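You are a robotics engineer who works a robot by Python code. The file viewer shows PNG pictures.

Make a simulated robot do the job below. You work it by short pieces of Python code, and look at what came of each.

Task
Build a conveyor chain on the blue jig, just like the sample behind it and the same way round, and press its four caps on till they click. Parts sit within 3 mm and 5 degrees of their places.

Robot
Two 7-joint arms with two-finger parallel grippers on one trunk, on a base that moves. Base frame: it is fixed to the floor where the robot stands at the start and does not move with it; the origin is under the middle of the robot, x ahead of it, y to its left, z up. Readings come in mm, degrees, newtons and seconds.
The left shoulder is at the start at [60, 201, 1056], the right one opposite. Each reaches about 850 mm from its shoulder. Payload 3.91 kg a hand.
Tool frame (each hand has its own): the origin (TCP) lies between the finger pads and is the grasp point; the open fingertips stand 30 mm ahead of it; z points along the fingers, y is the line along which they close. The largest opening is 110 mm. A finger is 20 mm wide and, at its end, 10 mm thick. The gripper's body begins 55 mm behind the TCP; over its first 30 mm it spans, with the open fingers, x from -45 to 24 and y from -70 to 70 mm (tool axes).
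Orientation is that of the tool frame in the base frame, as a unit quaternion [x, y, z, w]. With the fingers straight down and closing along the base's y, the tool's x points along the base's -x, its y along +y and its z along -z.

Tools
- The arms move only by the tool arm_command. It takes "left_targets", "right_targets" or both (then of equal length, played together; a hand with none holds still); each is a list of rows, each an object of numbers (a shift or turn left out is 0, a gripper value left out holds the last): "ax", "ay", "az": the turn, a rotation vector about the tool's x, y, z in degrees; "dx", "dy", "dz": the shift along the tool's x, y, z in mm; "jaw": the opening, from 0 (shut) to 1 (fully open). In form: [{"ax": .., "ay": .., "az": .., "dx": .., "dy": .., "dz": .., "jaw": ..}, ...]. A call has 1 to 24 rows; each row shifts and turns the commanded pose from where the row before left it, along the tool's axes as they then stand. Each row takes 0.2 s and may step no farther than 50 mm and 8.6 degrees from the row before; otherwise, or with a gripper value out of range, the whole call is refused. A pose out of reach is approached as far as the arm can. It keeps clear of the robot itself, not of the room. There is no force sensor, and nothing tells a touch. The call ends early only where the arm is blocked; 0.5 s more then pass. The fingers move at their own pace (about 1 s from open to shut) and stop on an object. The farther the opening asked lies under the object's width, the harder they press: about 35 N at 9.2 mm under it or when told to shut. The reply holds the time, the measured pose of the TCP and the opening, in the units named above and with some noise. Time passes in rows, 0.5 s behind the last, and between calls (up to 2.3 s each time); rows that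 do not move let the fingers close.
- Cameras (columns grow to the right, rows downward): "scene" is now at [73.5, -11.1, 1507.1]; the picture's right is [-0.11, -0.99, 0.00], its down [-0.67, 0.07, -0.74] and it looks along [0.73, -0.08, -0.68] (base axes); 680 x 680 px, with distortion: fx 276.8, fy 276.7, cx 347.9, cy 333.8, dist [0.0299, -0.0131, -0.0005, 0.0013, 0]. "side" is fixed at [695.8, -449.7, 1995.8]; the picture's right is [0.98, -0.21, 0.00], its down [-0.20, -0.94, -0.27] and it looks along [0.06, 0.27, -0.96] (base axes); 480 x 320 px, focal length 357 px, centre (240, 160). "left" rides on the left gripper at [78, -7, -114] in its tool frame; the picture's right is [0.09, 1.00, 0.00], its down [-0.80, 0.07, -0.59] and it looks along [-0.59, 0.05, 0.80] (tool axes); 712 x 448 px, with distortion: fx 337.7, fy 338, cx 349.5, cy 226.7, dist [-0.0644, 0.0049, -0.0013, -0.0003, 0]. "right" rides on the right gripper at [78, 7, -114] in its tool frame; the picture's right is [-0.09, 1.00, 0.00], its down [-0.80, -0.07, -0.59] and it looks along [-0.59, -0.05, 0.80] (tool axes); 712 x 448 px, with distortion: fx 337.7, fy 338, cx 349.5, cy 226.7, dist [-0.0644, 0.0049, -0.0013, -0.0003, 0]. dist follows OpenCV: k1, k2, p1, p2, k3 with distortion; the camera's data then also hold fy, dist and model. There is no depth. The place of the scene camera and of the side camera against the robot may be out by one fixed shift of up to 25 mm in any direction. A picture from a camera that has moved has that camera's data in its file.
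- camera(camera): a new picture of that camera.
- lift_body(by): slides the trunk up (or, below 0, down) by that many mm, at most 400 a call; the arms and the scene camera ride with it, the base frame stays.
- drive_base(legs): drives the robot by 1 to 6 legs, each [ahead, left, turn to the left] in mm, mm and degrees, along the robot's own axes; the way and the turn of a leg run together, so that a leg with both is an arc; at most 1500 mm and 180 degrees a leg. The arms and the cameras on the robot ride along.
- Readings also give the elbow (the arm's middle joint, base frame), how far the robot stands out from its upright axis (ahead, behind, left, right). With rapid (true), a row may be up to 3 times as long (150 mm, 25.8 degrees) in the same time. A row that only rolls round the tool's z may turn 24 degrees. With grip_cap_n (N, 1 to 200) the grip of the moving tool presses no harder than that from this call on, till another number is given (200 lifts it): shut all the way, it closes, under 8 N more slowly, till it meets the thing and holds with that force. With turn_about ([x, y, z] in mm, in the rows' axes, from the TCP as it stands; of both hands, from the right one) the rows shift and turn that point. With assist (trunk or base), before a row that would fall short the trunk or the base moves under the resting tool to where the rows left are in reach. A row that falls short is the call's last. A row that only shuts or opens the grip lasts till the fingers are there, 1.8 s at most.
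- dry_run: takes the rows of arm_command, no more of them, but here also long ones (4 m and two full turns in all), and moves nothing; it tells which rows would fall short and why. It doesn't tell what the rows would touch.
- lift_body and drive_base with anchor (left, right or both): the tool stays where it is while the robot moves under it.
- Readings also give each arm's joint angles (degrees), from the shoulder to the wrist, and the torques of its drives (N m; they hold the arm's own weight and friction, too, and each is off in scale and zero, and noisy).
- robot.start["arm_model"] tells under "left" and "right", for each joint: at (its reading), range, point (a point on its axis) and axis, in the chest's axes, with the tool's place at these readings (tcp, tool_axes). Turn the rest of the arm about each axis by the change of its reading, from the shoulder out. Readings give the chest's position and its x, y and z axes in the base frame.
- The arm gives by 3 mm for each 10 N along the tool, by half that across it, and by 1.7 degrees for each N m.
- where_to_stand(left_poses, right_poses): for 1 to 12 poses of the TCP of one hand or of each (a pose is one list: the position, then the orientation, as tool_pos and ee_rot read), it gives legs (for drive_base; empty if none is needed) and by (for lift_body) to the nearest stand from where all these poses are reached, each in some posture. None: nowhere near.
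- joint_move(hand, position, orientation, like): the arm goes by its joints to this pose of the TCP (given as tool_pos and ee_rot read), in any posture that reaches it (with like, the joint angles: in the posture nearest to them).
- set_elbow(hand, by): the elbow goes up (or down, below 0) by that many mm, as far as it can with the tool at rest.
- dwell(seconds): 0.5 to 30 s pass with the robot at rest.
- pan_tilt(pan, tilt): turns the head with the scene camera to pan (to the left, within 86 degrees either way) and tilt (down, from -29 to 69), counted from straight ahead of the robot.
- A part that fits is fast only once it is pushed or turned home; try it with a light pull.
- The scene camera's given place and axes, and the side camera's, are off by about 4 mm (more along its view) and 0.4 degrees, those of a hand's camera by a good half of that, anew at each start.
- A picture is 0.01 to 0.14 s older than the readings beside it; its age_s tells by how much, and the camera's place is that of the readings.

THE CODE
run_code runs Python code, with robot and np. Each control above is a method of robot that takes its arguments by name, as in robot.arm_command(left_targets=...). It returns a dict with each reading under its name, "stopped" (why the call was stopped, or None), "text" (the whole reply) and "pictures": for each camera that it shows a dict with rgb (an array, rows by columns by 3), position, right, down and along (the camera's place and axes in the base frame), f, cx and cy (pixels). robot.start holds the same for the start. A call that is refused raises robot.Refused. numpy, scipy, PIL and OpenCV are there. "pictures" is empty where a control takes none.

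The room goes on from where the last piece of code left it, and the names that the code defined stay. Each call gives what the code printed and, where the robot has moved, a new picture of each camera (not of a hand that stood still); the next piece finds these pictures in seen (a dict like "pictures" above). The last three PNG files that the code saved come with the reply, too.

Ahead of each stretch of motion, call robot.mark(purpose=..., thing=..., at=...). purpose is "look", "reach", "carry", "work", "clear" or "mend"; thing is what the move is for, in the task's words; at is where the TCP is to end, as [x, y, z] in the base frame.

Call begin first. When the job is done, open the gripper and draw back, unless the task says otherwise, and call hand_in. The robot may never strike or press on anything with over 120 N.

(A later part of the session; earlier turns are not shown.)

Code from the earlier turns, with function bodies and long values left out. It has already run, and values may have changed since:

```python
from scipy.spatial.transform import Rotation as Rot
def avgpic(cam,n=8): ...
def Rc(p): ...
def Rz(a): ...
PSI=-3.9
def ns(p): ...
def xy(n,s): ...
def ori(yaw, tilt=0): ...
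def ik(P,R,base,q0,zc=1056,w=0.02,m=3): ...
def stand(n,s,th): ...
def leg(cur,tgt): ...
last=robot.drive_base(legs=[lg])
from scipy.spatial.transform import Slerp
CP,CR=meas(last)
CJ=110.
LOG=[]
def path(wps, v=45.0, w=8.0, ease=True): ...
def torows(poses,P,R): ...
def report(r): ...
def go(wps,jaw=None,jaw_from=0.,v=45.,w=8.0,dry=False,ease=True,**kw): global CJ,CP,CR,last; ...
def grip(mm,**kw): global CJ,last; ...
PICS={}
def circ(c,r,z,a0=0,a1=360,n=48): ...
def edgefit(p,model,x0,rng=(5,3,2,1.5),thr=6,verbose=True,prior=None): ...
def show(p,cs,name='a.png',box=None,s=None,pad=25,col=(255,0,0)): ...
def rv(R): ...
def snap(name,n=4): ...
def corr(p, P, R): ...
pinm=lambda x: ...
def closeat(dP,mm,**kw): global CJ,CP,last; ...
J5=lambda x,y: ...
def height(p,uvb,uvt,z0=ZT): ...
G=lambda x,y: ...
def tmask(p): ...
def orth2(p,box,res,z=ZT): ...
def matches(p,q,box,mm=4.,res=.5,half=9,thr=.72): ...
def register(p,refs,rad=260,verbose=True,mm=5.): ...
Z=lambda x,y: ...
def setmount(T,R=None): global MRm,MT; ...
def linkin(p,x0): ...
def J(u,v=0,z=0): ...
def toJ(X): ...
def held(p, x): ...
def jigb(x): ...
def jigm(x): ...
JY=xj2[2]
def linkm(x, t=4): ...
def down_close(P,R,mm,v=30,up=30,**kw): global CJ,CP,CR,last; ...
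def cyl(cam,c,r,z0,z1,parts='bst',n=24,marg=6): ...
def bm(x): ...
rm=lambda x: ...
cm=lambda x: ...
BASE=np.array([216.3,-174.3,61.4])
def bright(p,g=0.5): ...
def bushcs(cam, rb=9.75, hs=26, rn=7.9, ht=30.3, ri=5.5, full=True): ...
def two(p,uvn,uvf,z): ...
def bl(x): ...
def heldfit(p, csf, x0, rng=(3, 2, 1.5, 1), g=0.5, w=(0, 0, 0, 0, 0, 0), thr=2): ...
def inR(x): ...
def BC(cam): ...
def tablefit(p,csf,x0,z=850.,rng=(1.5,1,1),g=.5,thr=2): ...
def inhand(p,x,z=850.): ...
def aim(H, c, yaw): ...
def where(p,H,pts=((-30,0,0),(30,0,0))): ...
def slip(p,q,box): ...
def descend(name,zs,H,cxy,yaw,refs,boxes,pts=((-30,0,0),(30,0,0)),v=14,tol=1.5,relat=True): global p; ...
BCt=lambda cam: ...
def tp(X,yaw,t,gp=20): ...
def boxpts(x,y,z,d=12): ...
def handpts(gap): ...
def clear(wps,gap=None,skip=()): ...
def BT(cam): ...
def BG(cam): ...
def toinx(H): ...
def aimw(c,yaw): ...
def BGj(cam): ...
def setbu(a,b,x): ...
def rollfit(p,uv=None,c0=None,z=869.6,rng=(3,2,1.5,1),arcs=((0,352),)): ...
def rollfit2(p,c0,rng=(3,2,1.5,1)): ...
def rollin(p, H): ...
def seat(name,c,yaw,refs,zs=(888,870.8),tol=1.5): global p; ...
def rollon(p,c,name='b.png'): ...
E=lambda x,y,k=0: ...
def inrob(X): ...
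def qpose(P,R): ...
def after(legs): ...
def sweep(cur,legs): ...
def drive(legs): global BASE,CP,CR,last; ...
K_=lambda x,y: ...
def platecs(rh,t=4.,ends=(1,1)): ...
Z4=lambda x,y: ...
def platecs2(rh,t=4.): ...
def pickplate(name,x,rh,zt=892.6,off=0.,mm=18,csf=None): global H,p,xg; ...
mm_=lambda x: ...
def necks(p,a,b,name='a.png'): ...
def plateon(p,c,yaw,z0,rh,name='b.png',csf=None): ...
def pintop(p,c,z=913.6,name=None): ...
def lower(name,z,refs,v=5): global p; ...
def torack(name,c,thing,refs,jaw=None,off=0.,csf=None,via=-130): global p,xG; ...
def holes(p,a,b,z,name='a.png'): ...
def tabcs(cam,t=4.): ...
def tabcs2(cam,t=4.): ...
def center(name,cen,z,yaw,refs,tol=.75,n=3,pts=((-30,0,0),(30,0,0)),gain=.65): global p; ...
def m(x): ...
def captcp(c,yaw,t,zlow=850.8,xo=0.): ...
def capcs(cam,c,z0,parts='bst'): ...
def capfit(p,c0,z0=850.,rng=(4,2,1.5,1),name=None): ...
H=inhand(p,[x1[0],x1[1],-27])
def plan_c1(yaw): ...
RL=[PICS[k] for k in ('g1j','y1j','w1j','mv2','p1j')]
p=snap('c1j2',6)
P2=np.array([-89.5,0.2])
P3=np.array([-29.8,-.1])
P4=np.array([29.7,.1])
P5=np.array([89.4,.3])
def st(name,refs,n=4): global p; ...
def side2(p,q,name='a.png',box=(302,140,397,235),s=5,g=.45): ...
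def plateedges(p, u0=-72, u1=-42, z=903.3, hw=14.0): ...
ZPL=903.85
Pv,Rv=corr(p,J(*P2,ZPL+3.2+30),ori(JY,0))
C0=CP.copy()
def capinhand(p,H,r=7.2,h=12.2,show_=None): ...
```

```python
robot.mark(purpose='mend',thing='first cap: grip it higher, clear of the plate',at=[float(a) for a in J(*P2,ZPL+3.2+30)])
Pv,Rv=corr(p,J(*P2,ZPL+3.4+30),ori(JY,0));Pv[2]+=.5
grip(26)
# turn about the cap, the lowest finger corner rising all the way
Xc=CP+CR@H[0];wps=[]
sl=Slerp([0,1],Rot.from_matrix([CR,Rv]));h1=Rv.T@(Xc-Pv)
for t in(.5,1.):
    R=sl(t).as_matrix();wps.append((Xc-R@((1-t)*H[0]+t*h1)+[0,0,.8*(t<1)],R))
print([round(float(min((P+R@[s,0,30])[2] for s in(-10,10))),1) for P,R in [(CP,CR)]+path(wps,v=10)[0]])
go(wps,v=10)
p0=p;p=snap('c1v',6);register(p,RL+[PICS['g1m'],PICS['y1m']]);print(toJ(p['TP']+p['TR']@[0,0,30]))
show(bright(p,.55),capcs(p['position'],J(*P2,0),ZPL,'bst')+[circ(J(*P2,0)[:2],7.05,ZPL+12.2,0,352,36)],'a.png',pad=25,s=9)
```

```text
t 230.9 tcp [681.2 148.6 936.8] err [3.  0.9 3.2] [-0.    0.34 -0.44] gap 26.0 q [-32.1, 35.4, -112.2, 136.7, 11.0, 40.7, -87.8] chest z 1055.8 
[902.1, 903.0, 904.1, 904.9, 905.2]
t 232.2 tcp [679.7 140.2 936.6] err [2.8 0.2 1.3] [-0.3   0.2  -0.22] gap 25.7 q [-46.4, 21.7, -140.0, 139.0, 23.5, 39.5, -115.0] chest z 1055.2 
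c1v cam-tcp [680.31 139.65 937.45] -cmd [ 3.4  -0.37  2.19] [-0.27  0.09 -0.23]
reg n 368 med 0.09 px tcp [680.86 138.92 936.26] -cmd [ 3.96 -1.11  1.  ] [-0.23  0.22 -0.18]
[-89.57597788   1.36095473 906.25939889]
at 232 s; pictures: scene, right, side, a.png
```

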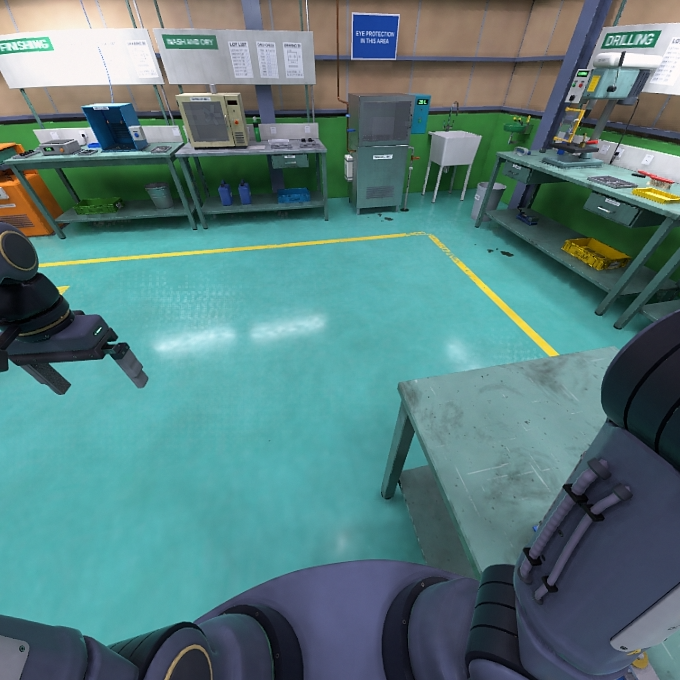

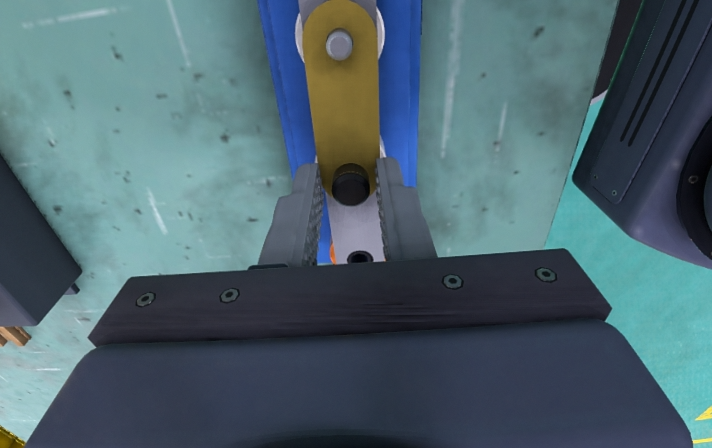

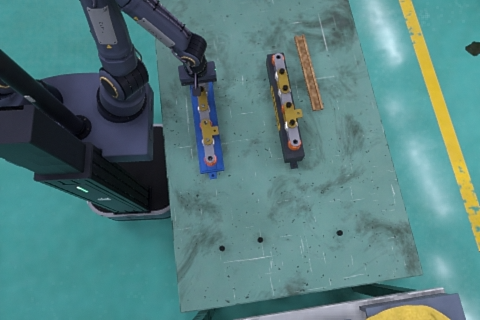

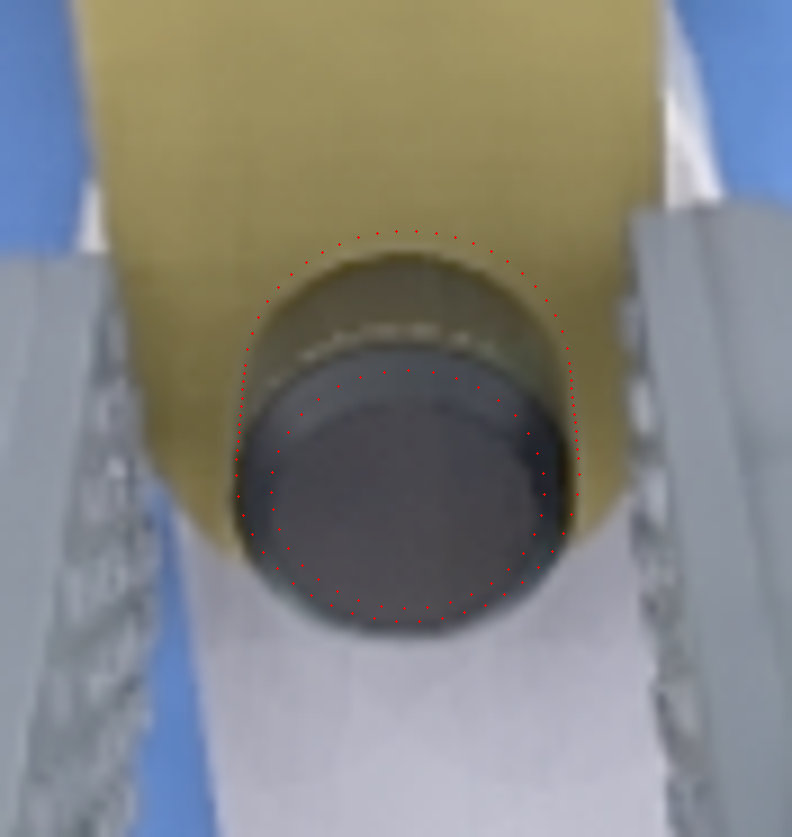

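```python
def capz(p,c,z0=905.,name=None,fixu=None):
    b=bright(p,.55)
    def m(x):
        cc=J(x[0] if fixu is None else fixu,x[1],0)
        return capcs(p['position'],cc,x[2],'bst')+[circ(cc[:2],7.05,x[2]+12.2,0,352,36)]
    xx=edgefit(b,m,[c[0],c[1],z0],rng=(3,1.5,1),thr=1.5,prior=lambda x:[(x[0]-c[0])*.05])
    if name: show(b,m(xx),name,pad=14,s=10)
    return xx
print(capz(p,P2,905.8,'a.png',fixu=-89.45));print(capz(p,P2,905.8))
print(plateedges(p))
show(bright(p,.8),[circ(J(*P3,0)[:2],3.4,914,0,352,36),circ(J(*P3,0)[:2],4.95,912.5,0,352,36),circ(J(*P3,0)[:2],15,ZPL,0,352,60)],'b.png',pad=8,s=8)
```

```text
fit [-89.5    0.45 906.84] n 90/108 med|e| 0.35 px
[-89.5          0.44868025 906.84368621]
fit [-91.17   0.53 903.15] n 95/108 med|e| 0.19 px
[-91.1722496   0.5276381 903.1501626]
[ 0.33767915 -0.48186897 15.09456262  0.04529794]
at 232 s; pictures: a.png, b.png
```

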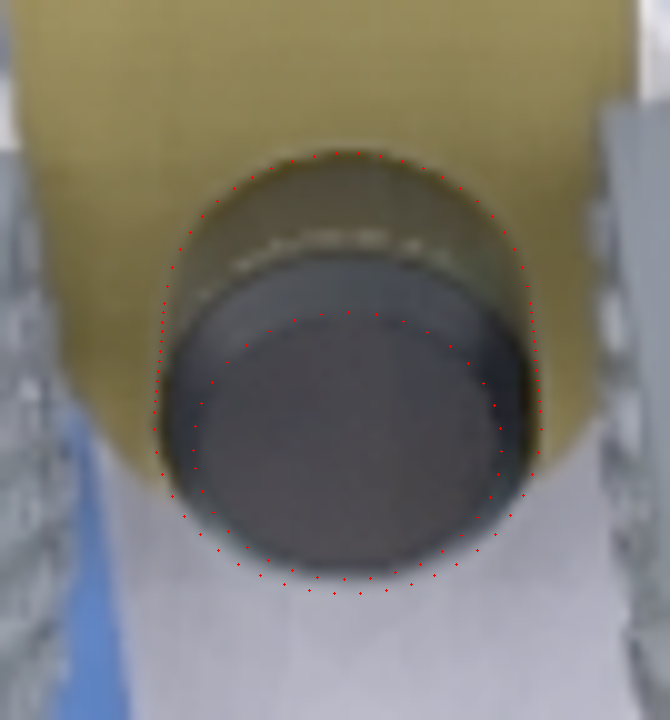

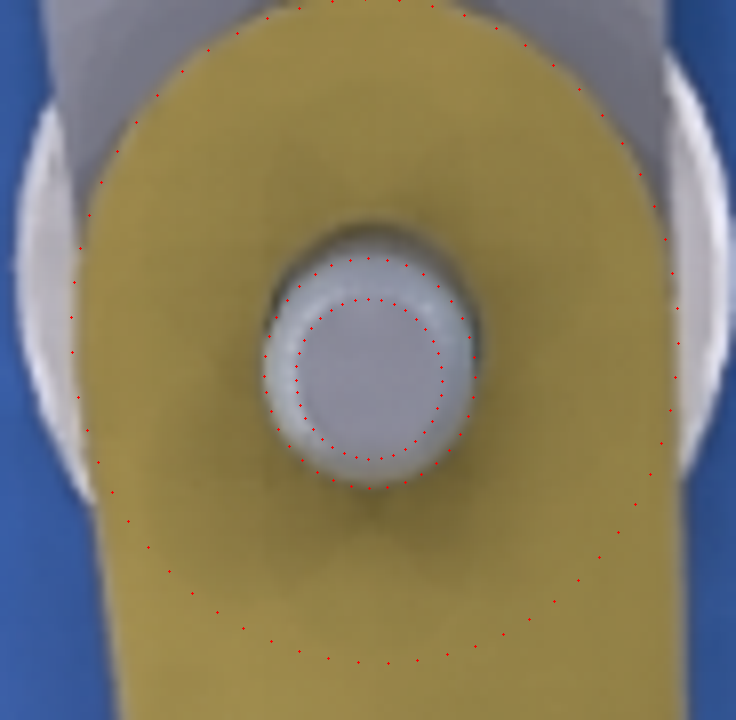

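```python
dP=Rz(JY)@[0,-.85,0]+[0,0,2.2]
closeat(dP,6)
p0=p;p=snap('c1w',6);register(p,[p0]+RL);print(toJ(p['TP']+p['TR']@[0,0,30]),last['right_finger_gap'],last['right_joint torques'])
xx=capz(p,P2,906,'a.png',fixu=-89.8)
H=inhand(p,[*J(-89.8,xx[1],0)[:2],JY],z=xx[2]);print(H[0])
```

```text
t 233.1 tcp [677.3 139.6 939. ] err [ 1.2 -0.5  1.5] [-0.14  0.04 -0.05] gap 16.7 q [-45.2, 22.8, -140.0, 139.1, 25.2, 40.7, -117.1] chest z 1054.9 
c1w cam-tcp [678.74 138.55 938.47] -cmd [ 2.68 -1.53  1.01] [ 0.04  0.06 -0.29]
reg n 332 med 0.08 px tcp [679.66 138.45 938.46] -cmd [ 3.61 -1.62  1.  ] [-0.    0.18 -0.16]
[-89.16033662   0.20380152 908.45558623] 16.7 [-0.89, 1.76, -0.88, -4.37, -0.03, -0.06, 0.01]
fit [-89.5    0.23 905.81] n 75/108 med|e| 0.26 px
[-0.63705108 -0.02022786 32.6426512 ]
at 233 s; pictures: scene, right, side, a.png
```

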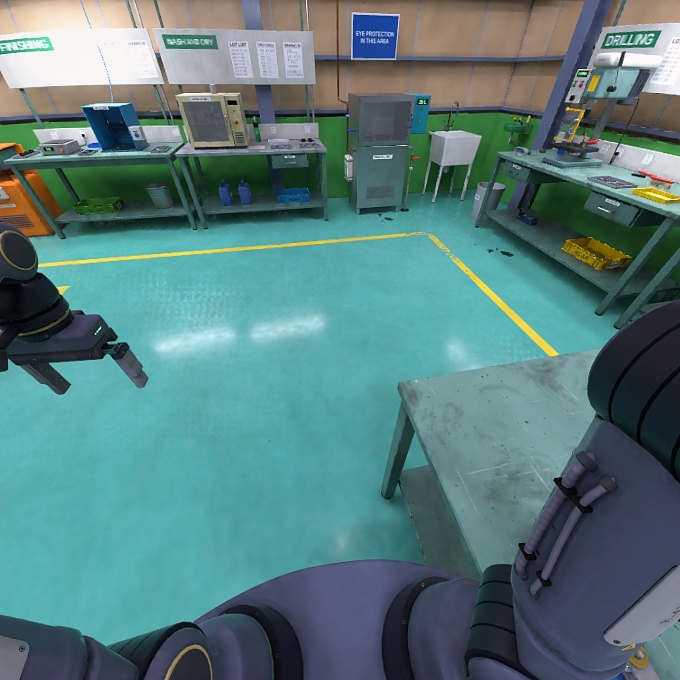

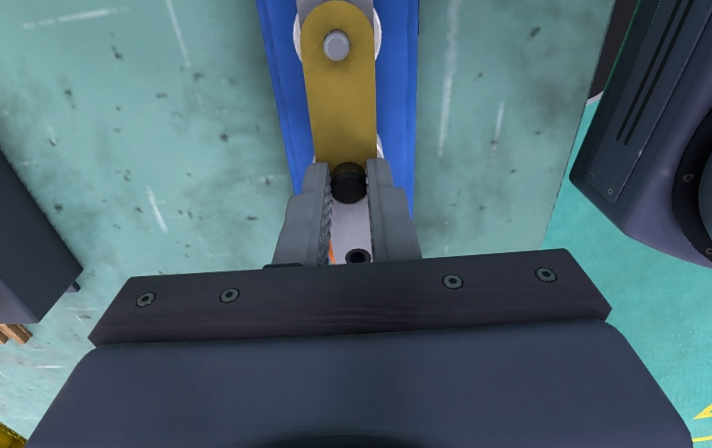

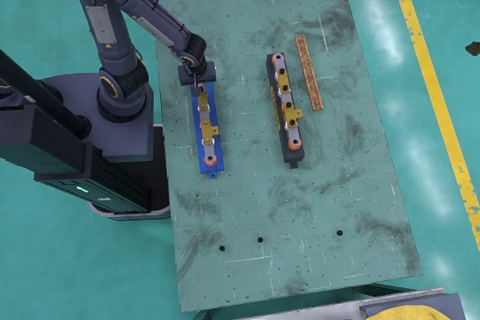

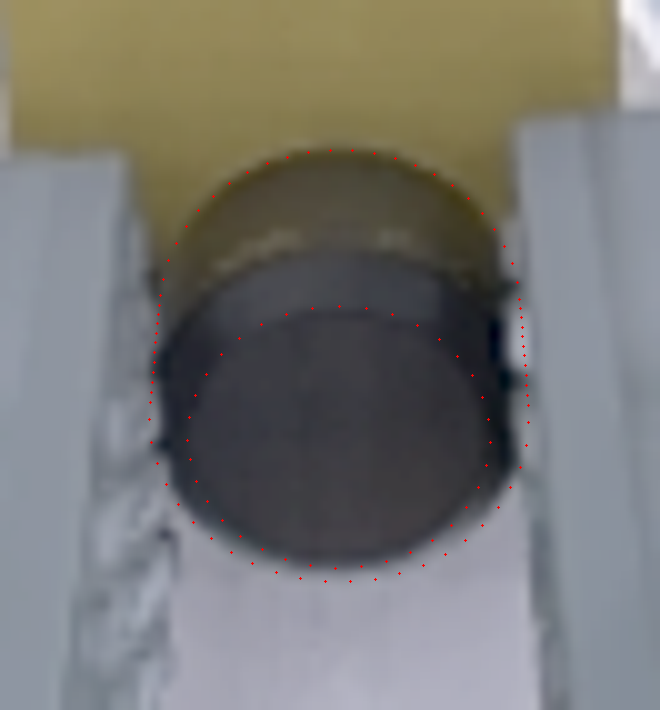

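```python
robot.mark(purpose='work',thing='press the first cap till it clicks',at=[float(a) for a in p['TP']-[0,0,2]])
C0=CP.copy()
go([(CP+[0,0,-12],CR)],v=3.5)
st('c1x',RL,6);print(toJ(p['TP']+p['TR']@[0,0,30]))
xx=capz(p,P2,905,fixu=-89.8)
side2(p,PICS['c1w'],box=(312,145,387,215),s=6)
```

```text
t 234.3 tcp [678.1 140.9 933.3] err [2.  0.8 7.8] [ 0.02  0.03 -0.05] gap 16.7 q [-37.7, 23.8, -134.0, 139.2, 29.9, 40.7, -121.8] chest z 1055.7 
c1x cam-tcp [677.79 139.09 934.29] -cmd [ 1.73 -0.98  8.83] [ 0.06  0.13 -0.28]
held [[-89.89, 0.49, 901.43]] cmd [-91.21  -3.37 892.82] tcp-cmd [ 3.85 -1.57  8.61] tq [-0.38, -1.83, 0.43, -0.25, -0.05, -0.35, -0.01] gap 16.7
[-89.24421024   0.46769667 904.07066492]
fit [-89.5    0.35 904.72] n 71/108 med|e| 0.19 px
at 234 s; pictures: scene, right, side, a.png
```

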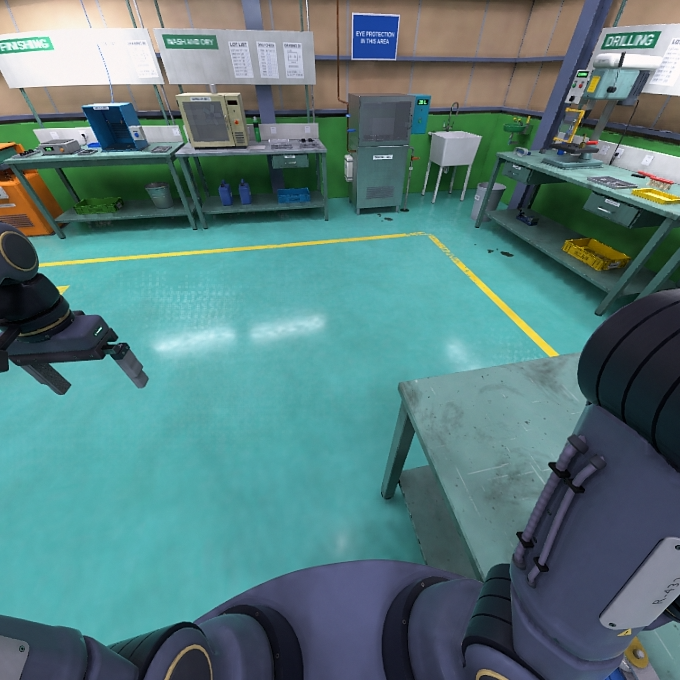

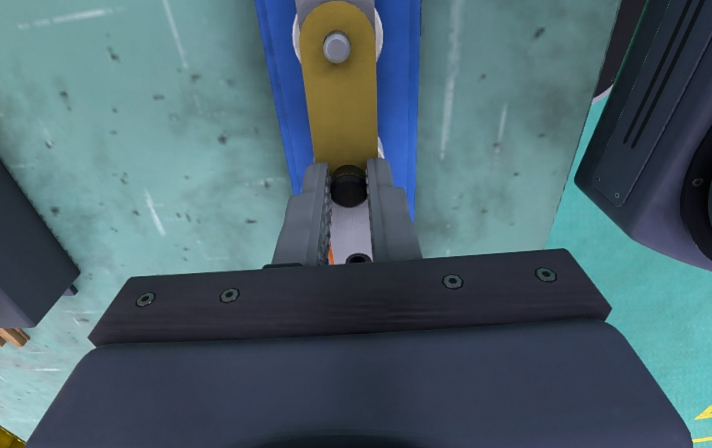

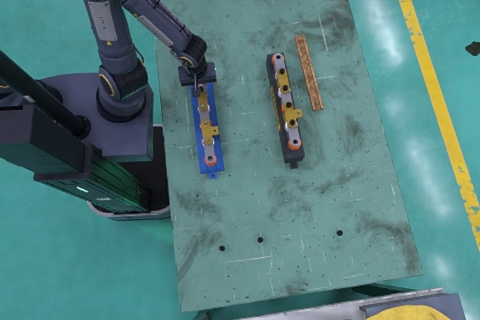

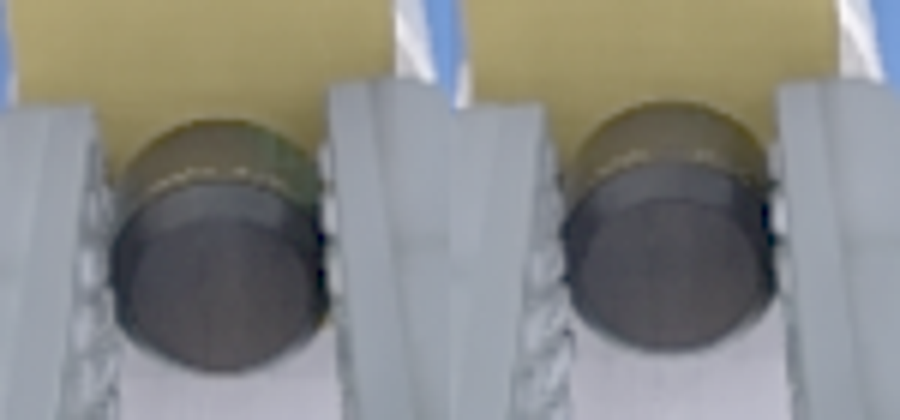

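```python
def rows_to(seq):
    # seq: list of (P,R,jaw or None); one row each, sent as one call
    global CP,CR,CJ,last
    rows=torows([(P,R) for P,R,_ in seq],CP,CR)
    for r,(_,_,j) in zip(rows,seq):
        if j is not None: r['jaw']=j/110.;CJ=j
    rows=[({'jaw':r['jaw']} if 'jaw' in r and all(abs(r.get(k,0))<1e-9 for k in('dx','dy','dz','ax','ay','az')) else r) for r in rows]
    last=robot.arm_command(right_targets=rows);CP,CR=seq[-1][:2]
    LOG.append((CP,CR,{k:x for k,x in last.items() if k!='pictures'}))
    if last['stopped']: print(last['text'])
    report(last)
robot.mark(purpose='reach',thing='top of the first cap, with shut fingers',at=[float(a) for a in J(-89.7,.3,922+30)])
C1_=CP.copy();dxy=Rz(JY)@[-.4,-.2,0]
rows_to([(C1_+[0,0,7.3],CR,None),(C1_+[0,0,7.3],CR,24),(C1_+[0,0,17]+dxy,CR,None),(C1_+[0,0,26]+dxy,CR,None),(C1_+[0,0,26]+dxy,CR,None),(C1_+[0,0,26]+dxy,CR,0)])
p0=p;p=snap('c1y',6);register(p,[p0]+RL);print(toJ(p['TP']+p['TR']@[0,0,30]),last['right_finger_gap'],last['right_joint torques'])
def capbot(p,c,z0=905.,name=None):
    b=bright(p,.55)
    m=lambda x:cyl(p['position'],J(c[0],x[0],0)[:2],8.93,x[1],x[1]+10.5,'b')
    xx=edgefit(b,m,[c[1],z0],rng=(2.5,1.5,1),thr=1.5,verbose=False)
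    if name: show(b,m(xx),name,pad=30,s=8)
    return xx.round(2)
for k in('c1v','c1w','c1x','c1y'): print(k,capbot(PICS[k],(-89.8,.3),name='a.png'))
```

```text
t 236.5 tcp [678.  140.6 952.4] err [2.1 0.1 0.9] [-0.22 -0.04 -0.05] gap 0.0 q [-39.8, 28.4, -138.6, 138.0, 30.1, 46.8, -122.7] chest z 1056.1 
c1y cam-tcp [677.28 139.61 952.98] -cmd [ 1.4  -0.87  1.52] [-0.23  0.15 -0.23]
reg n 338 med 0.09 px tcp [679.97 139.85 952.04] -cmd [ 4.09 -0.64  0.58] [-0.11  0.11 -0.14]
[-90.51483574   0.4734805  922.04050335] 0.0 [-0.89, 0.19, -1.26, -4.56, -0.06, -0.05, 0.01]
c1v [  0.46 906.06]
c1w [  0.27 905.63]
c1x [  0.5  904.58]
c1y [  0.53 904.49]
at 237 s; pictures: scene, right, side, a.png
```

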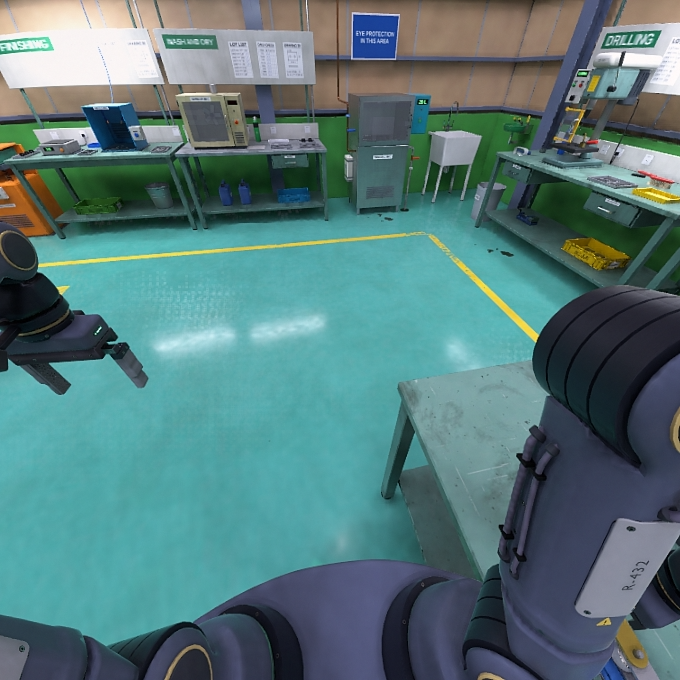

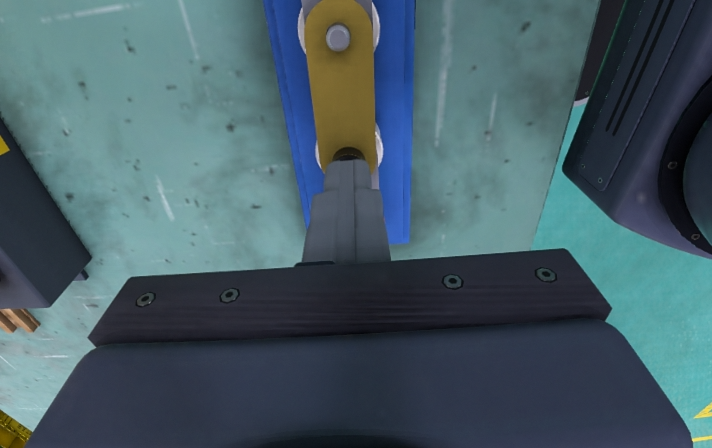

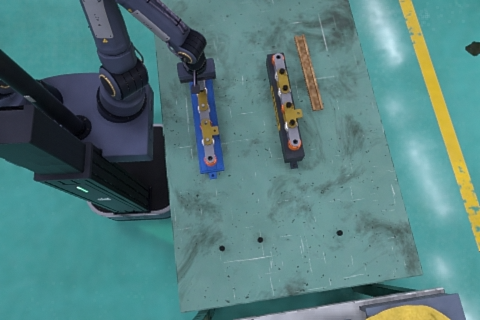

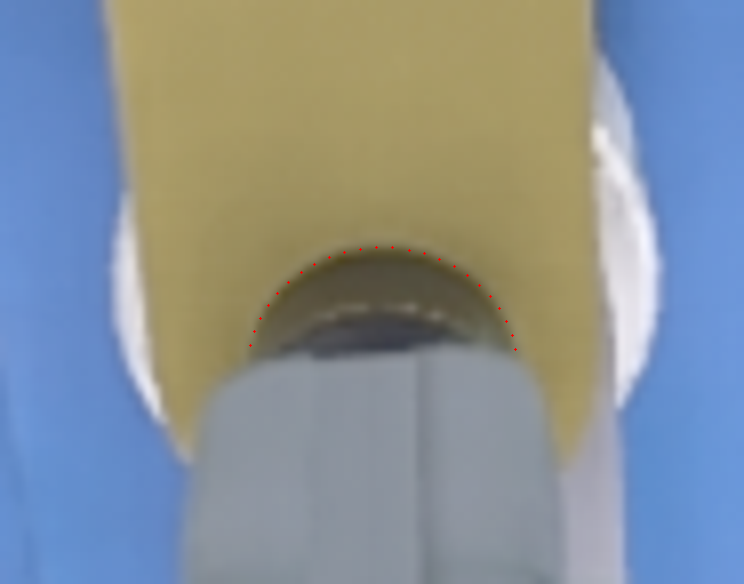

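```python
robot.mark(purpose='work',thing='press the first cap till it clicks',at=[float(a) for a in J(-89.7,.3,916.5+30)])
C2_=CP.copy();dxy=Rz(JY)@[.5,0,0]
go([(CP+dxy+[0,0,-5],CR),(CP+dxy+[0,0,-20.3],CR)],v=3.6)
p0=p;p=snap('c1z',6);register(p,[p0]+RL);print(toJ(p['TP']+p['TR']@[0,0,30]),last['right_finger_gap'],last['right_joint torques'])
print(capbot(p,(-89.8,.3),name='a.png'))
```

```text
t 238.1 tcp [678.9 139.8 947.5] err [ 3.  -0.2 16.3] [-0.23 -0.2  -0.22] gap 0.0 q [-39.0, 26.6, -136.8, 138.3, 30.1, 44.5, -122.4] chest z 1056.1 
c1z cam-tcp [677.77 139.36 947.67] -cmd [ 1.92 -0.62 16.51] [-0.17 -0.32 -0.13]
reg n 344 med 0.09 px tcp [679.83 139.03 947.05] -cmd [ 3.98 -0.96 15.89] [-0.12 -0.18 -0.11]
[-89.69384905   0.52710463 917.0500945 ] 0.0 [-0.21, -6.1, 1.34, 3.01, 0.12, -1.14, 0.02]
[  0.72 904.47]
at 238 s; pictures: scene, right, side, a.png
```

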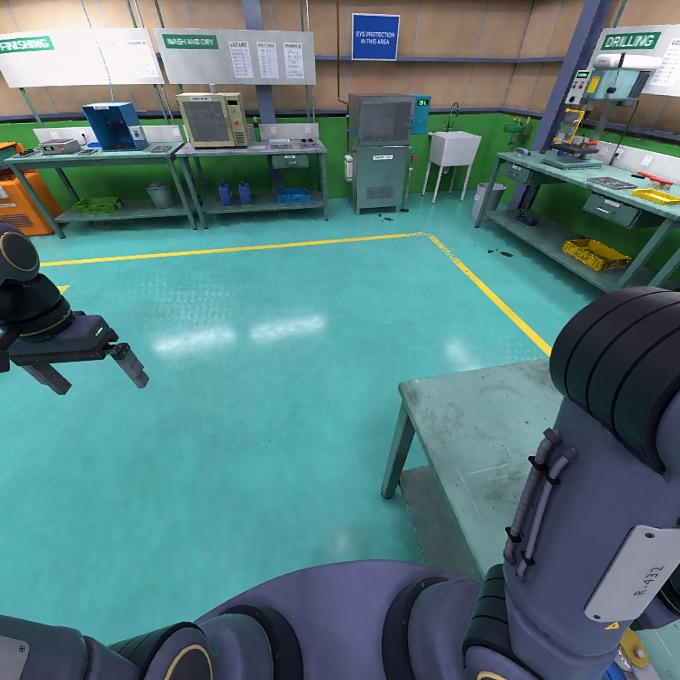

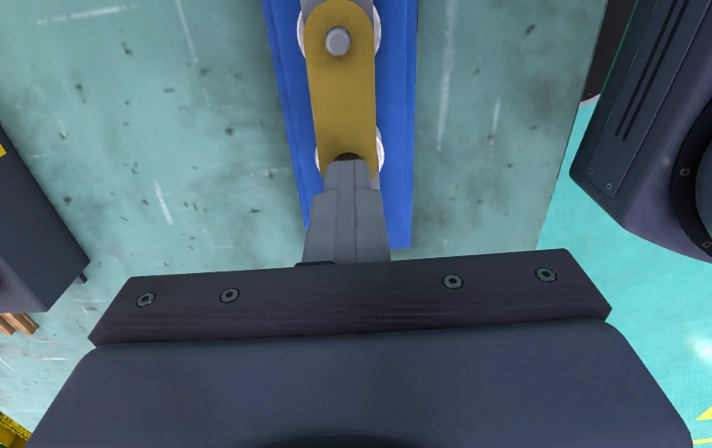

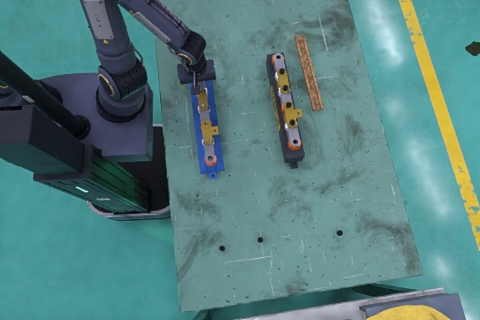

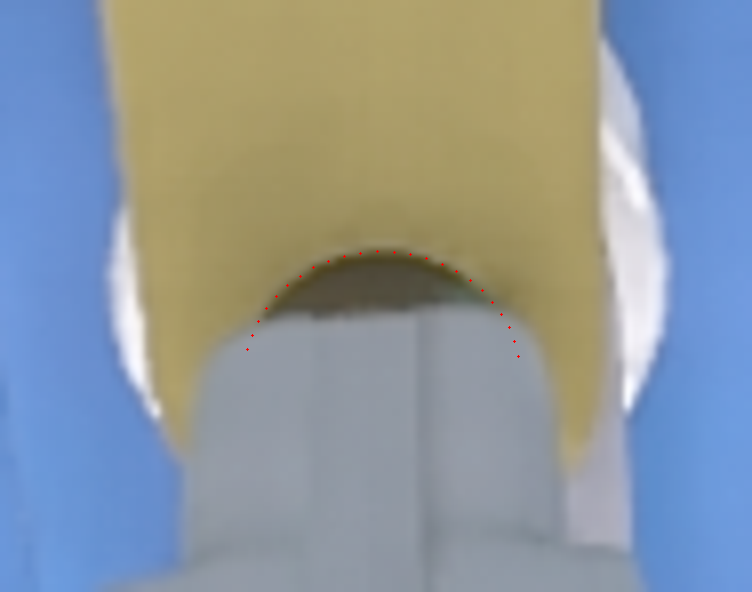

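```python
robot.mark(purpose='reach',thing='first cap, for a light pull',at=[float(a) for a in J(-89.7,.4,906.5+30)])
C3_=CP.copy()   # tips free at 917.05 when raised by 15.3
up=C3_+[0,0,17.8];dn=C3_+[0,0,15.3-10.3]
rows_to([(C3_+[0,0,10],CR,None),(up,CR,None),(up,CR,26),(up*.45+dn*.55,CR,None),(dn,CR,None),(dn,CR,None),(dn,CR,6)])
p0=p;p=snap('c1p0',6);register(p,[p0]+RL);print(toJ(p['TP']+p['TR']@[0,0,30]),last['right_finger_gap'],last['right_joint torques'])
print(capbot(p,(-89.8,.3)),plateedges(p,-76,-46))
robot.mark(purpose='work',thing='light pull on the first cap',at=[float(a) for a in p['TP']+[0,0,3]])
go([(CP+[0,0,3],CR)],v=3)
p0=p;p=snap('c1p1',6);register(p,[p0]+RL);print(toJ(p['TP']+p['TR']@[0,0,30]),last['right_finger_gap'],last['right_joint torques'])
print(capbot(p,(-89.8,.3)),plateedges(p,-76,-46))
side2(p,p0,box=(290,0,410,225),s=4)
```

```text
t 240.7 tcp [678.2 140.4 937.2] err [2.3 0.4 1. ] [-0.3   0.2  -0.22] gap 16.8 q [-38.5, 25.3, -135.3, 139.3, 30.1, 42.1, -122.1] chest z 1055.9 
c1p0 cam-tcp [677.35 139.32 936.82] -cmd [ 1.5  -0.67  0.67] [-0.28  0.12 -0.24]
reg n 335 med 0.09 px tcp [679.32 139.01 937.38] -cmd [ 3.46 -0.98  1.22] [-0.26  0.14 -0.15]
[-89.55812082  -0.14524808 907.37828515] 16.8 [-0.68, 0.17, -0.81, -4.04, -0.1, 0.14, 0.01]
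[ -0.07 904.51] [-0.16606984 -0.15063604 15.05295601  0.05704357]
t 241.8 tcp [678.1 139.5 938.8] err [ 2.2 -0.5 -0.4] [-0.21  0.28 -0.22] gap 16.8 q [-38.6, 25.5, -135.8, 139.1, 30.1, 42.7, -122.3] chest z 1055.9 
c1p1 cam-tcp [679.05 139.44 939.57] -cmd [ 3.2  -0.55  0.42] [-0.17  0.1  -0.21]
reg n 338 med 0.08 px tcp [679.86 138.54 938.77] -cmd [ 4.01 -1.45 -0.39] [-0.1   0.23 -0.19]
[-89.20216067   0.37366917 908.77033887] 16.8 [-0.77, 1.58, -1.32, -6.32, -0.08, -0.12, -0.03]
[  0.48 905.14] [ 0.29683097 -0.3283509  15.18866298  0.05062241]
at 242 s; pictures: scene, right, side, a.png
```

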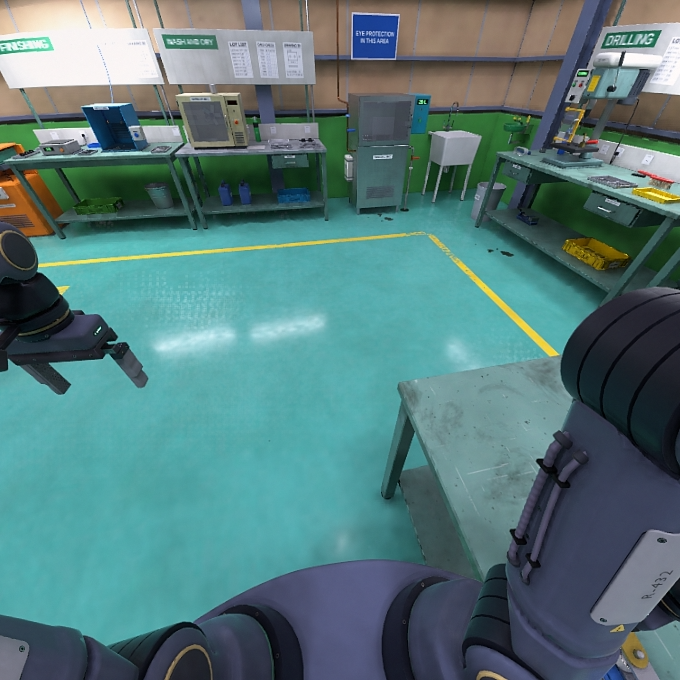

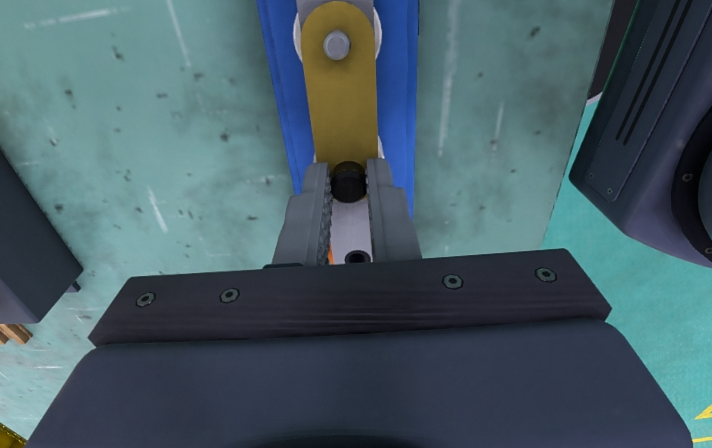

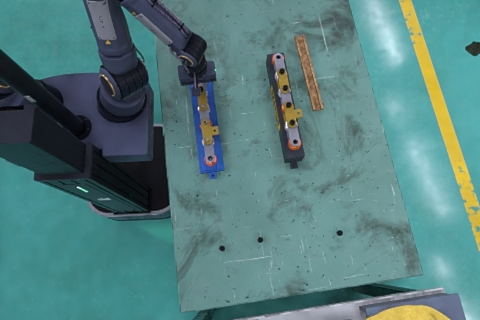

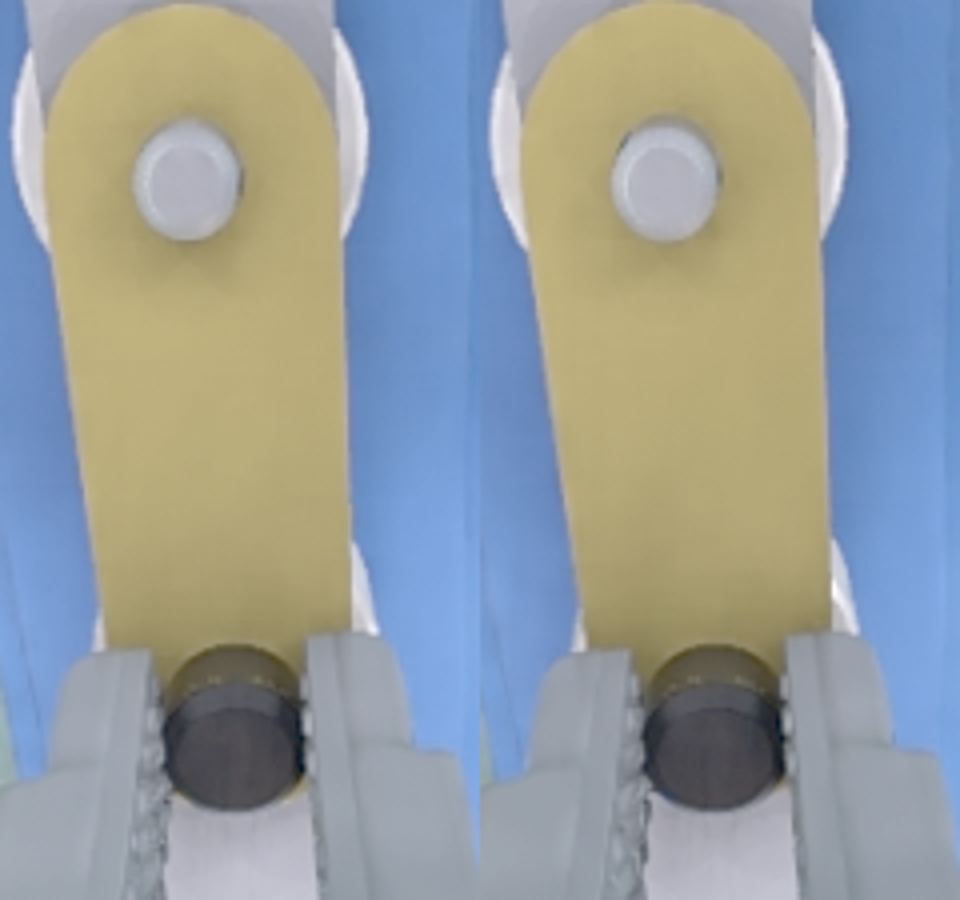

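```python
print(PSI,BASE,ns(BASE))
tgt=stand(449,-150,84.6);legs=[leg(BASE,tgt)];print(tgt,legs);sweep(BASE,legs);print(xy(449,-150))
print(last['chest position'],last.keys())
print(robot.start['arm_model']['right'])
```

```text
-3.9 [257.3 124.2  80.7] [248.25666584 141.41272172]
[ 229.70371933 -206.92048228   80.7       ] [[-331.22780515806926, -26.276787854126, -1.4210854715202004e-14]]
[ 229.7 -206.9   80.7] [22. 23. 24. 25. 25. 26. 27.]
[ 437.7579476  -180.19150733]
[258.6, 127.0, 1055.9] dict_keys(['stopped', 'text', 'time', 'left_tool_pos', 'left_ee_rot', 'left_finger_gap', 'left_joint angles', 'left_joint torques', 'left_elbow', 'right_tool_pos', 'right_ee_rot', 'right_finger_gap', 'right_joint angles', 'right_joint torques', 'right_elbow', "right joints allow a turn about the tool's z of", 'trunk travel left (down, up)', 'robot x, y, heading', 'stands out', 'chest position', 'chest axes', 'head pan, tilt', 'pictures'])
{'at': [16.5, -6.75, 20.31, 91.38, -17.74, 95.98, 1.98], 'range': [[-129.0, 129.0], [-84.0, 118.0], [-147.0, 147.0], [2.0, 152.0], [-164.0, 164.0], [-115.0, 115.0], [-172.0, 172.0]], 'point': [[59.0, -146.3, -150.9], [58.8, -201.5, 0.3], [47.3, -232.9, 96.0], [20.4, -306.1, 319.4], [119.6, -302.7, 329.9], [330.5, -295.6, 352.2], [330.6, -295.5, 282.2]], 'axis': [[0.001, 0.343, -0.9393], [0.2837, 0.9006, 0.3292], [-0.1137, -0.3093, 0.9442], [-0.0644, 0.9506, 0.3037], [0.9939, 0.0337, 0.1053], [-0.0339, 0.9994, 0.0006], [0.001, 0.0007, -1.0]], 'slides': [False, False, False, False, False, False, False], 'tcp': [330.7, -295.4, 147.2], 'tool_axes': [[-1.0, 0.0006, -0.001], [0.0006, 1.0, 0.0007], [0.001, 0.0007, -1.0]]}
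at 242 s; pictures: none, as the robot has not moved
```

```python
C2=np.array([1017.4,-406.4]);C3=np.array([766.9,-378.9]);C4=np.array([645.9,-380.5])
qn=np.array(last['right_joint angles']);print(qn)
for yaw in (JY,-60,-30):
    q=qn.copy();print('yaw',yaw)
    for nm,P in [('start',J(242,0,990)),('C2h',np.r_[C2,930]),('C2',np.r_[C2,882]),('mid',np.r_[(C2+J(*P3,0)[:2])/2,1000]),('p3',J(*P3,935)),('C3',np.r_[C3,882]),('p4',J(*P4,935)),('C4',np.r_[C4,882]),('p5',J(*P5,935))]:
        y=JY if nm[0] in'ps' else yaw
        q,e,el=ik(P,ori(y,0),tgt,q);print(nm,q.round(0),round(e,1),el.round(0))
```

```text
[ -38.6   25.5 -135.8  139.1   30.1   42.7 -122.3]
yaw -93.47669019957975
start [ -41.   33. -143.  133.   28.   57. -121.] 0.0 [ 444.  -42. 1364.]
C2h [ -67.  -51. -144.   31.  -26.   83. -101.] 0.1 [ 717. -331. 1175.]
C2 [ -67.  -54. -144.   34.  -27.   77. -100.] 0.0 [ 721. -337. 1156.]
mid [ -68.   -6. -140.   96.  -12.   60.  -75.] 0.0 [ 582. -220. 1360.]
p3 [-117.  -18. -137.  112.  -39.   53.   -5.] 0.0 [ 640. -168. 1327.]
C3 [ -16.  -30. -113.  108.  -34.   43.  -90.] 0.0 [ 553. -367. 1314.]
p4 [-31.  18. -75. 121.   3.  41. -49.] 0.0 [ 512. -104. 1377.]
C4 [  12.  -26. -103.  127.  -30.   32. -102.] 0.0 [ 488. -336. 1353.]
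p5 [-20.  -2. -61. 128. -26.  42. -30.] 0.0 [ 555. -214. 1372.]
yaw -60
start [ -41.   33. -143.  133.   28.   57. -121.] 0.0 [ 444.  -42. 1364.]
C2h [ -67.  -51. -144.   31.  -26.   83. -134.] 0.1 [ 717. -331. 1175.]
C2 [ -67.  -54. -144.   34.  -27.   77. -133.] 0.0 [ 721. -337. 1156.]
mid [ -68.   -6. -140.   96.  -12.   60. -108.] 0.0 [ 582. -220. 1360.]
p3 [-120.  -17. -141.  112.  -38.   52.   -6.] 0.0 [ 634. -164. 1331.]
C3 [ -12.  -37. -104.  108.  -45.   48. -115.] 0.0 [ 535. -400. 1295.]
p4 [-31.  18. -75. 121.   3.  41. -49.] 0.0 [ 512. -105. 1377.]
C4 [  15.  -32.  -97.  127.  -41.   36. -126.] 0.0 [ 465. -362. 1341.]
p5 [-16.  -2. -58. 128. -25.  42. -30.] 0.0 [ 554. -213. 1372.]
yaw -30
start [ -41.   33. -143.  133.   28.   57. -121.] 0.0 [ 444.  -42. 1364.]
C2h [ -67.  -51. -144.   31.  -26.   83. -164.] 0.1 [ 717. -331. 1175.]
C2 [ -67.  -54. -144.   34.  -27.   77. -163.] 0.0 [ 721. -337. 1156.]
mid [ -68.   -6. -140.   96.  -11.   60. -138.] 0.0 [ 582. -220. 1360.]
p3 [-122.  -16. -144.  112.  -37.   52.   -7.] 0.0 [ 631. -162. 1333.]
C3 [ -10.  -42.  -99.  108.  -51.   52. -140.] 0.0 [ 524. -422. 1278.]
p4 [-32.  19. -77. 121.   6.  41. -51.] 0.0 [ 506.  -97. 1377.]
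C4 [  15.  -36.  -94.  127.  -47.   38. -151.] 0.0 [ 452. -377. 1331.]
p5 [-14.  -2. -56. 128. -25.  42. -30.] 0.0 [ 553. -213. 1373.]
at 242 s; pictures: none, as the robot has not moved
```

```python
print(last['stands out'])
s=avgpic('side',6)
def foot(b,a,bk,l,r,z):
    c=np.array([[a,l],[a,-r],[-bk,-r],[-bk,l],[a,l]],float);pts=np.vstack([np.linspace(c[i],c[i+1],25) for i in range(4)])
    return np.c_[pts@Rz(b[2])[:2,:2].T+b[:2],np.full(len(pts),z)]
show(s,[foot(BASE,300,300,260,260,250),foot(tgt,300,300,260,260,250)],'a.png',box=(0,0,480,320),s=2)
print([ (np.round(l[2]['robot x, y, heading']).tolist()) for l in LOG[::12]])
```

```text
[458.0, 287.0, 429.0, 470.0]
[[216.0, -174.0, 61.0], [216.0, -174.0, 61.0], [216.0, -174.0, 61.0], [216.0, -174.0, 61.0], [216.0, -174.0, 61.0], [216.0, -174.0, 61.0], [257.0, 124.0, 81.0], [257.0, 124.0, 81.0], [257.0, 124.0, 81.0], [257.0, 124.0, 81.0], [257.0, 124.0, 81.0]]
at 242 s; pictures: a.png
```

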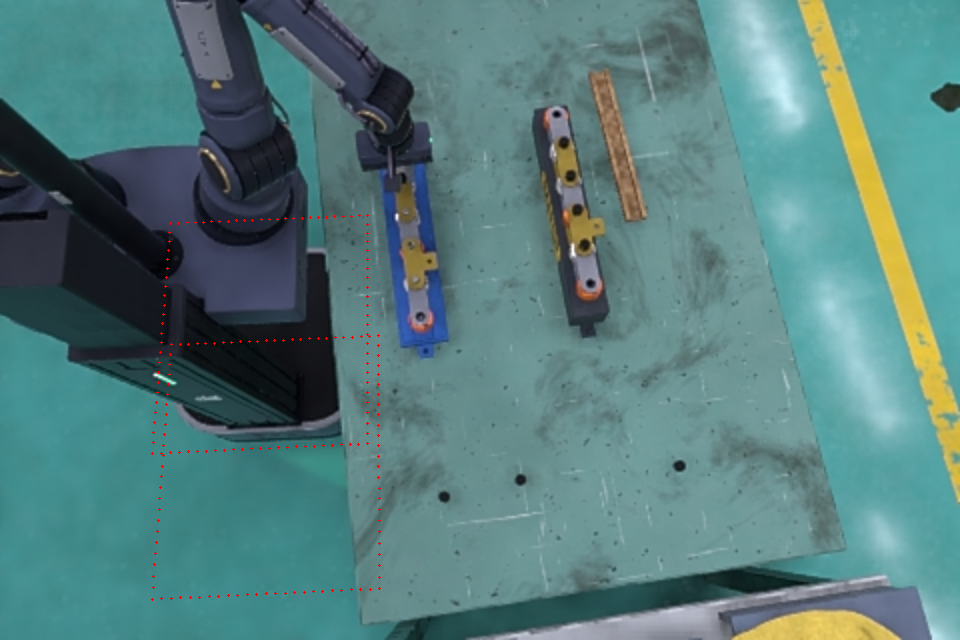

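```python
robot.mark(purpose='clear',thing='first cap',at=[float(a) for a in J(-89.7,.4,980)])
c=CP.copy()
rows_to([(c+[0,0,-3.4],CR,None),(c+[0,0,-3.4],CR,None),(c+[0,0,-3.4],CR,34),(c+[0,0,18],CR,None),(c+[0,0,42],CR,None)])
p0=p;p=snap('c1q',6);register(p,[p0]+RL);print(toJ(p['TP']+p['TR']@[0,0,30]))
print(capbot(p,(-89.8,.3)),plateedges(p,-76,-46));print(capz(p,P2,904.5,'a.png',fixu=-89.8))
```

```text
t 243.7 tcp [679.6 140.5 983.3] err [3.7 0.5 2.1] [-0.3   0.2  -0.22] gap 33.6 q [-38.5, 34.8, -143.2, 135.2, 30.9, 56.8, -125.8] chest z 1056.4 
c1q cam-tcp [677.08 138.84 983.37] -cmd [ 1.23 -1.15  2.22] [-0.32  0.07 -0.19]
reg n 346 med 0.09 px tcp [679.71 138.77 982.91] -cmd [ 3.86 -1.22  1.76] [-0.29  0.09 -0.13]
[-89.32591668   0.28948509 952.91259448]
[  0.31 904.15] [ 0.15816545 -0.30065279 15.04434447 -0.07160853]
fit [-89.5    0.33 903.94] n 88/108 med|e| 0.18 px
[-89.5          0.32973403 903.94279719]
at 244 s; pictures: scene, right, side, a.png
```

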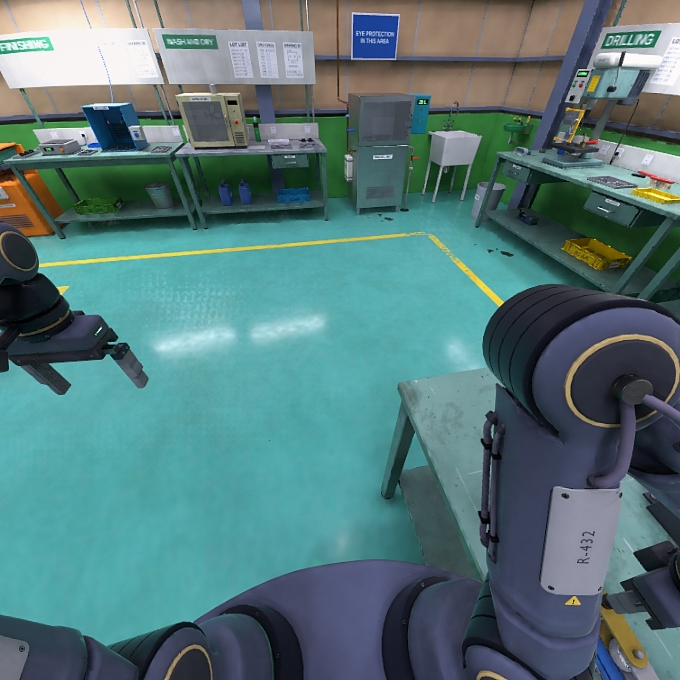

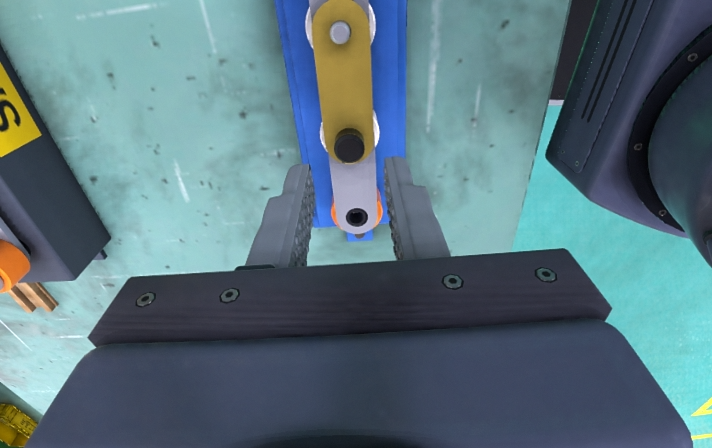

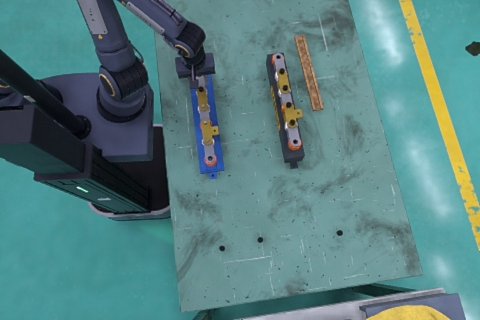

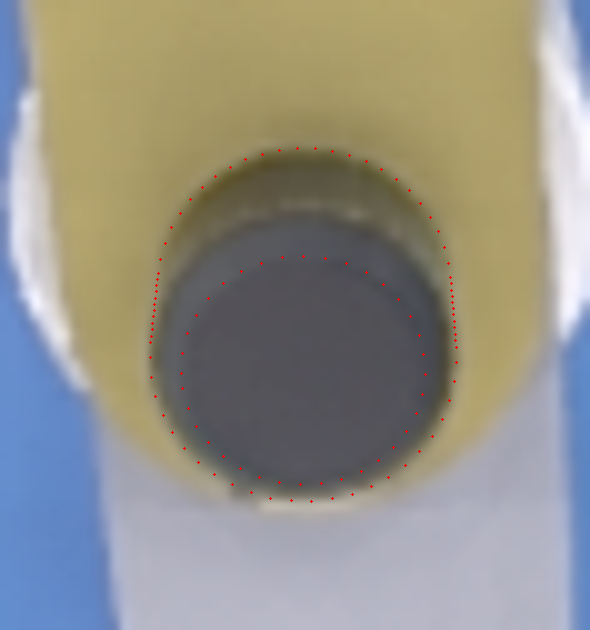

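```python
robot.mark(purpose='reach',thing='second cap',at=[float(C2[0]),float(C2[1]),882.])
drive(legs)
print(ns(BASE),BASE)
p=snap('mv3',4);register(p,[PICS[k] for k in('y2j','p2j','b3j','o3j','p2h')],mm=12.)
Ph=np.r_[C2,850+2+30+42];Rh=ori(JY,0)
wps=[(CP*.45+Ph*.55+[0,0,22],Rh),(Ph,Rh)];clear(wps,gap=34);go(wps,dry=True)
```

```text
None [231.6, -206.2, 80.6] [232.6, -204.2, 1055.9] 246.2
t 246.2 tcp [ 651.7 -190.2  982.3] err [0. 0. 0.] [-0.3   0.21 -0.  ] gap 33.6 q [-38.4, 34.7, -143.1, 135.2, 30.9, 56.7, -125.8] chest z 1055.9 
[ 245.08843191 -189.97015698] [ 231.6 -206.2   80.6]
mv3 cam-tcp [ 651.31 -190.92  982.88] -cmd [-0.39 -0.72  0.58] [-0.31  0.12  0.08]
reg n 102 med 0.16 px tcp [ 652.98 -189.56  982.31] -cmd [1.28 0.64 0.01] [-0.34  0.11  0.03]
{'fing-table': 44}
11 rows every row is in reach
at 246 s; pictures: scene, right, left, side
```

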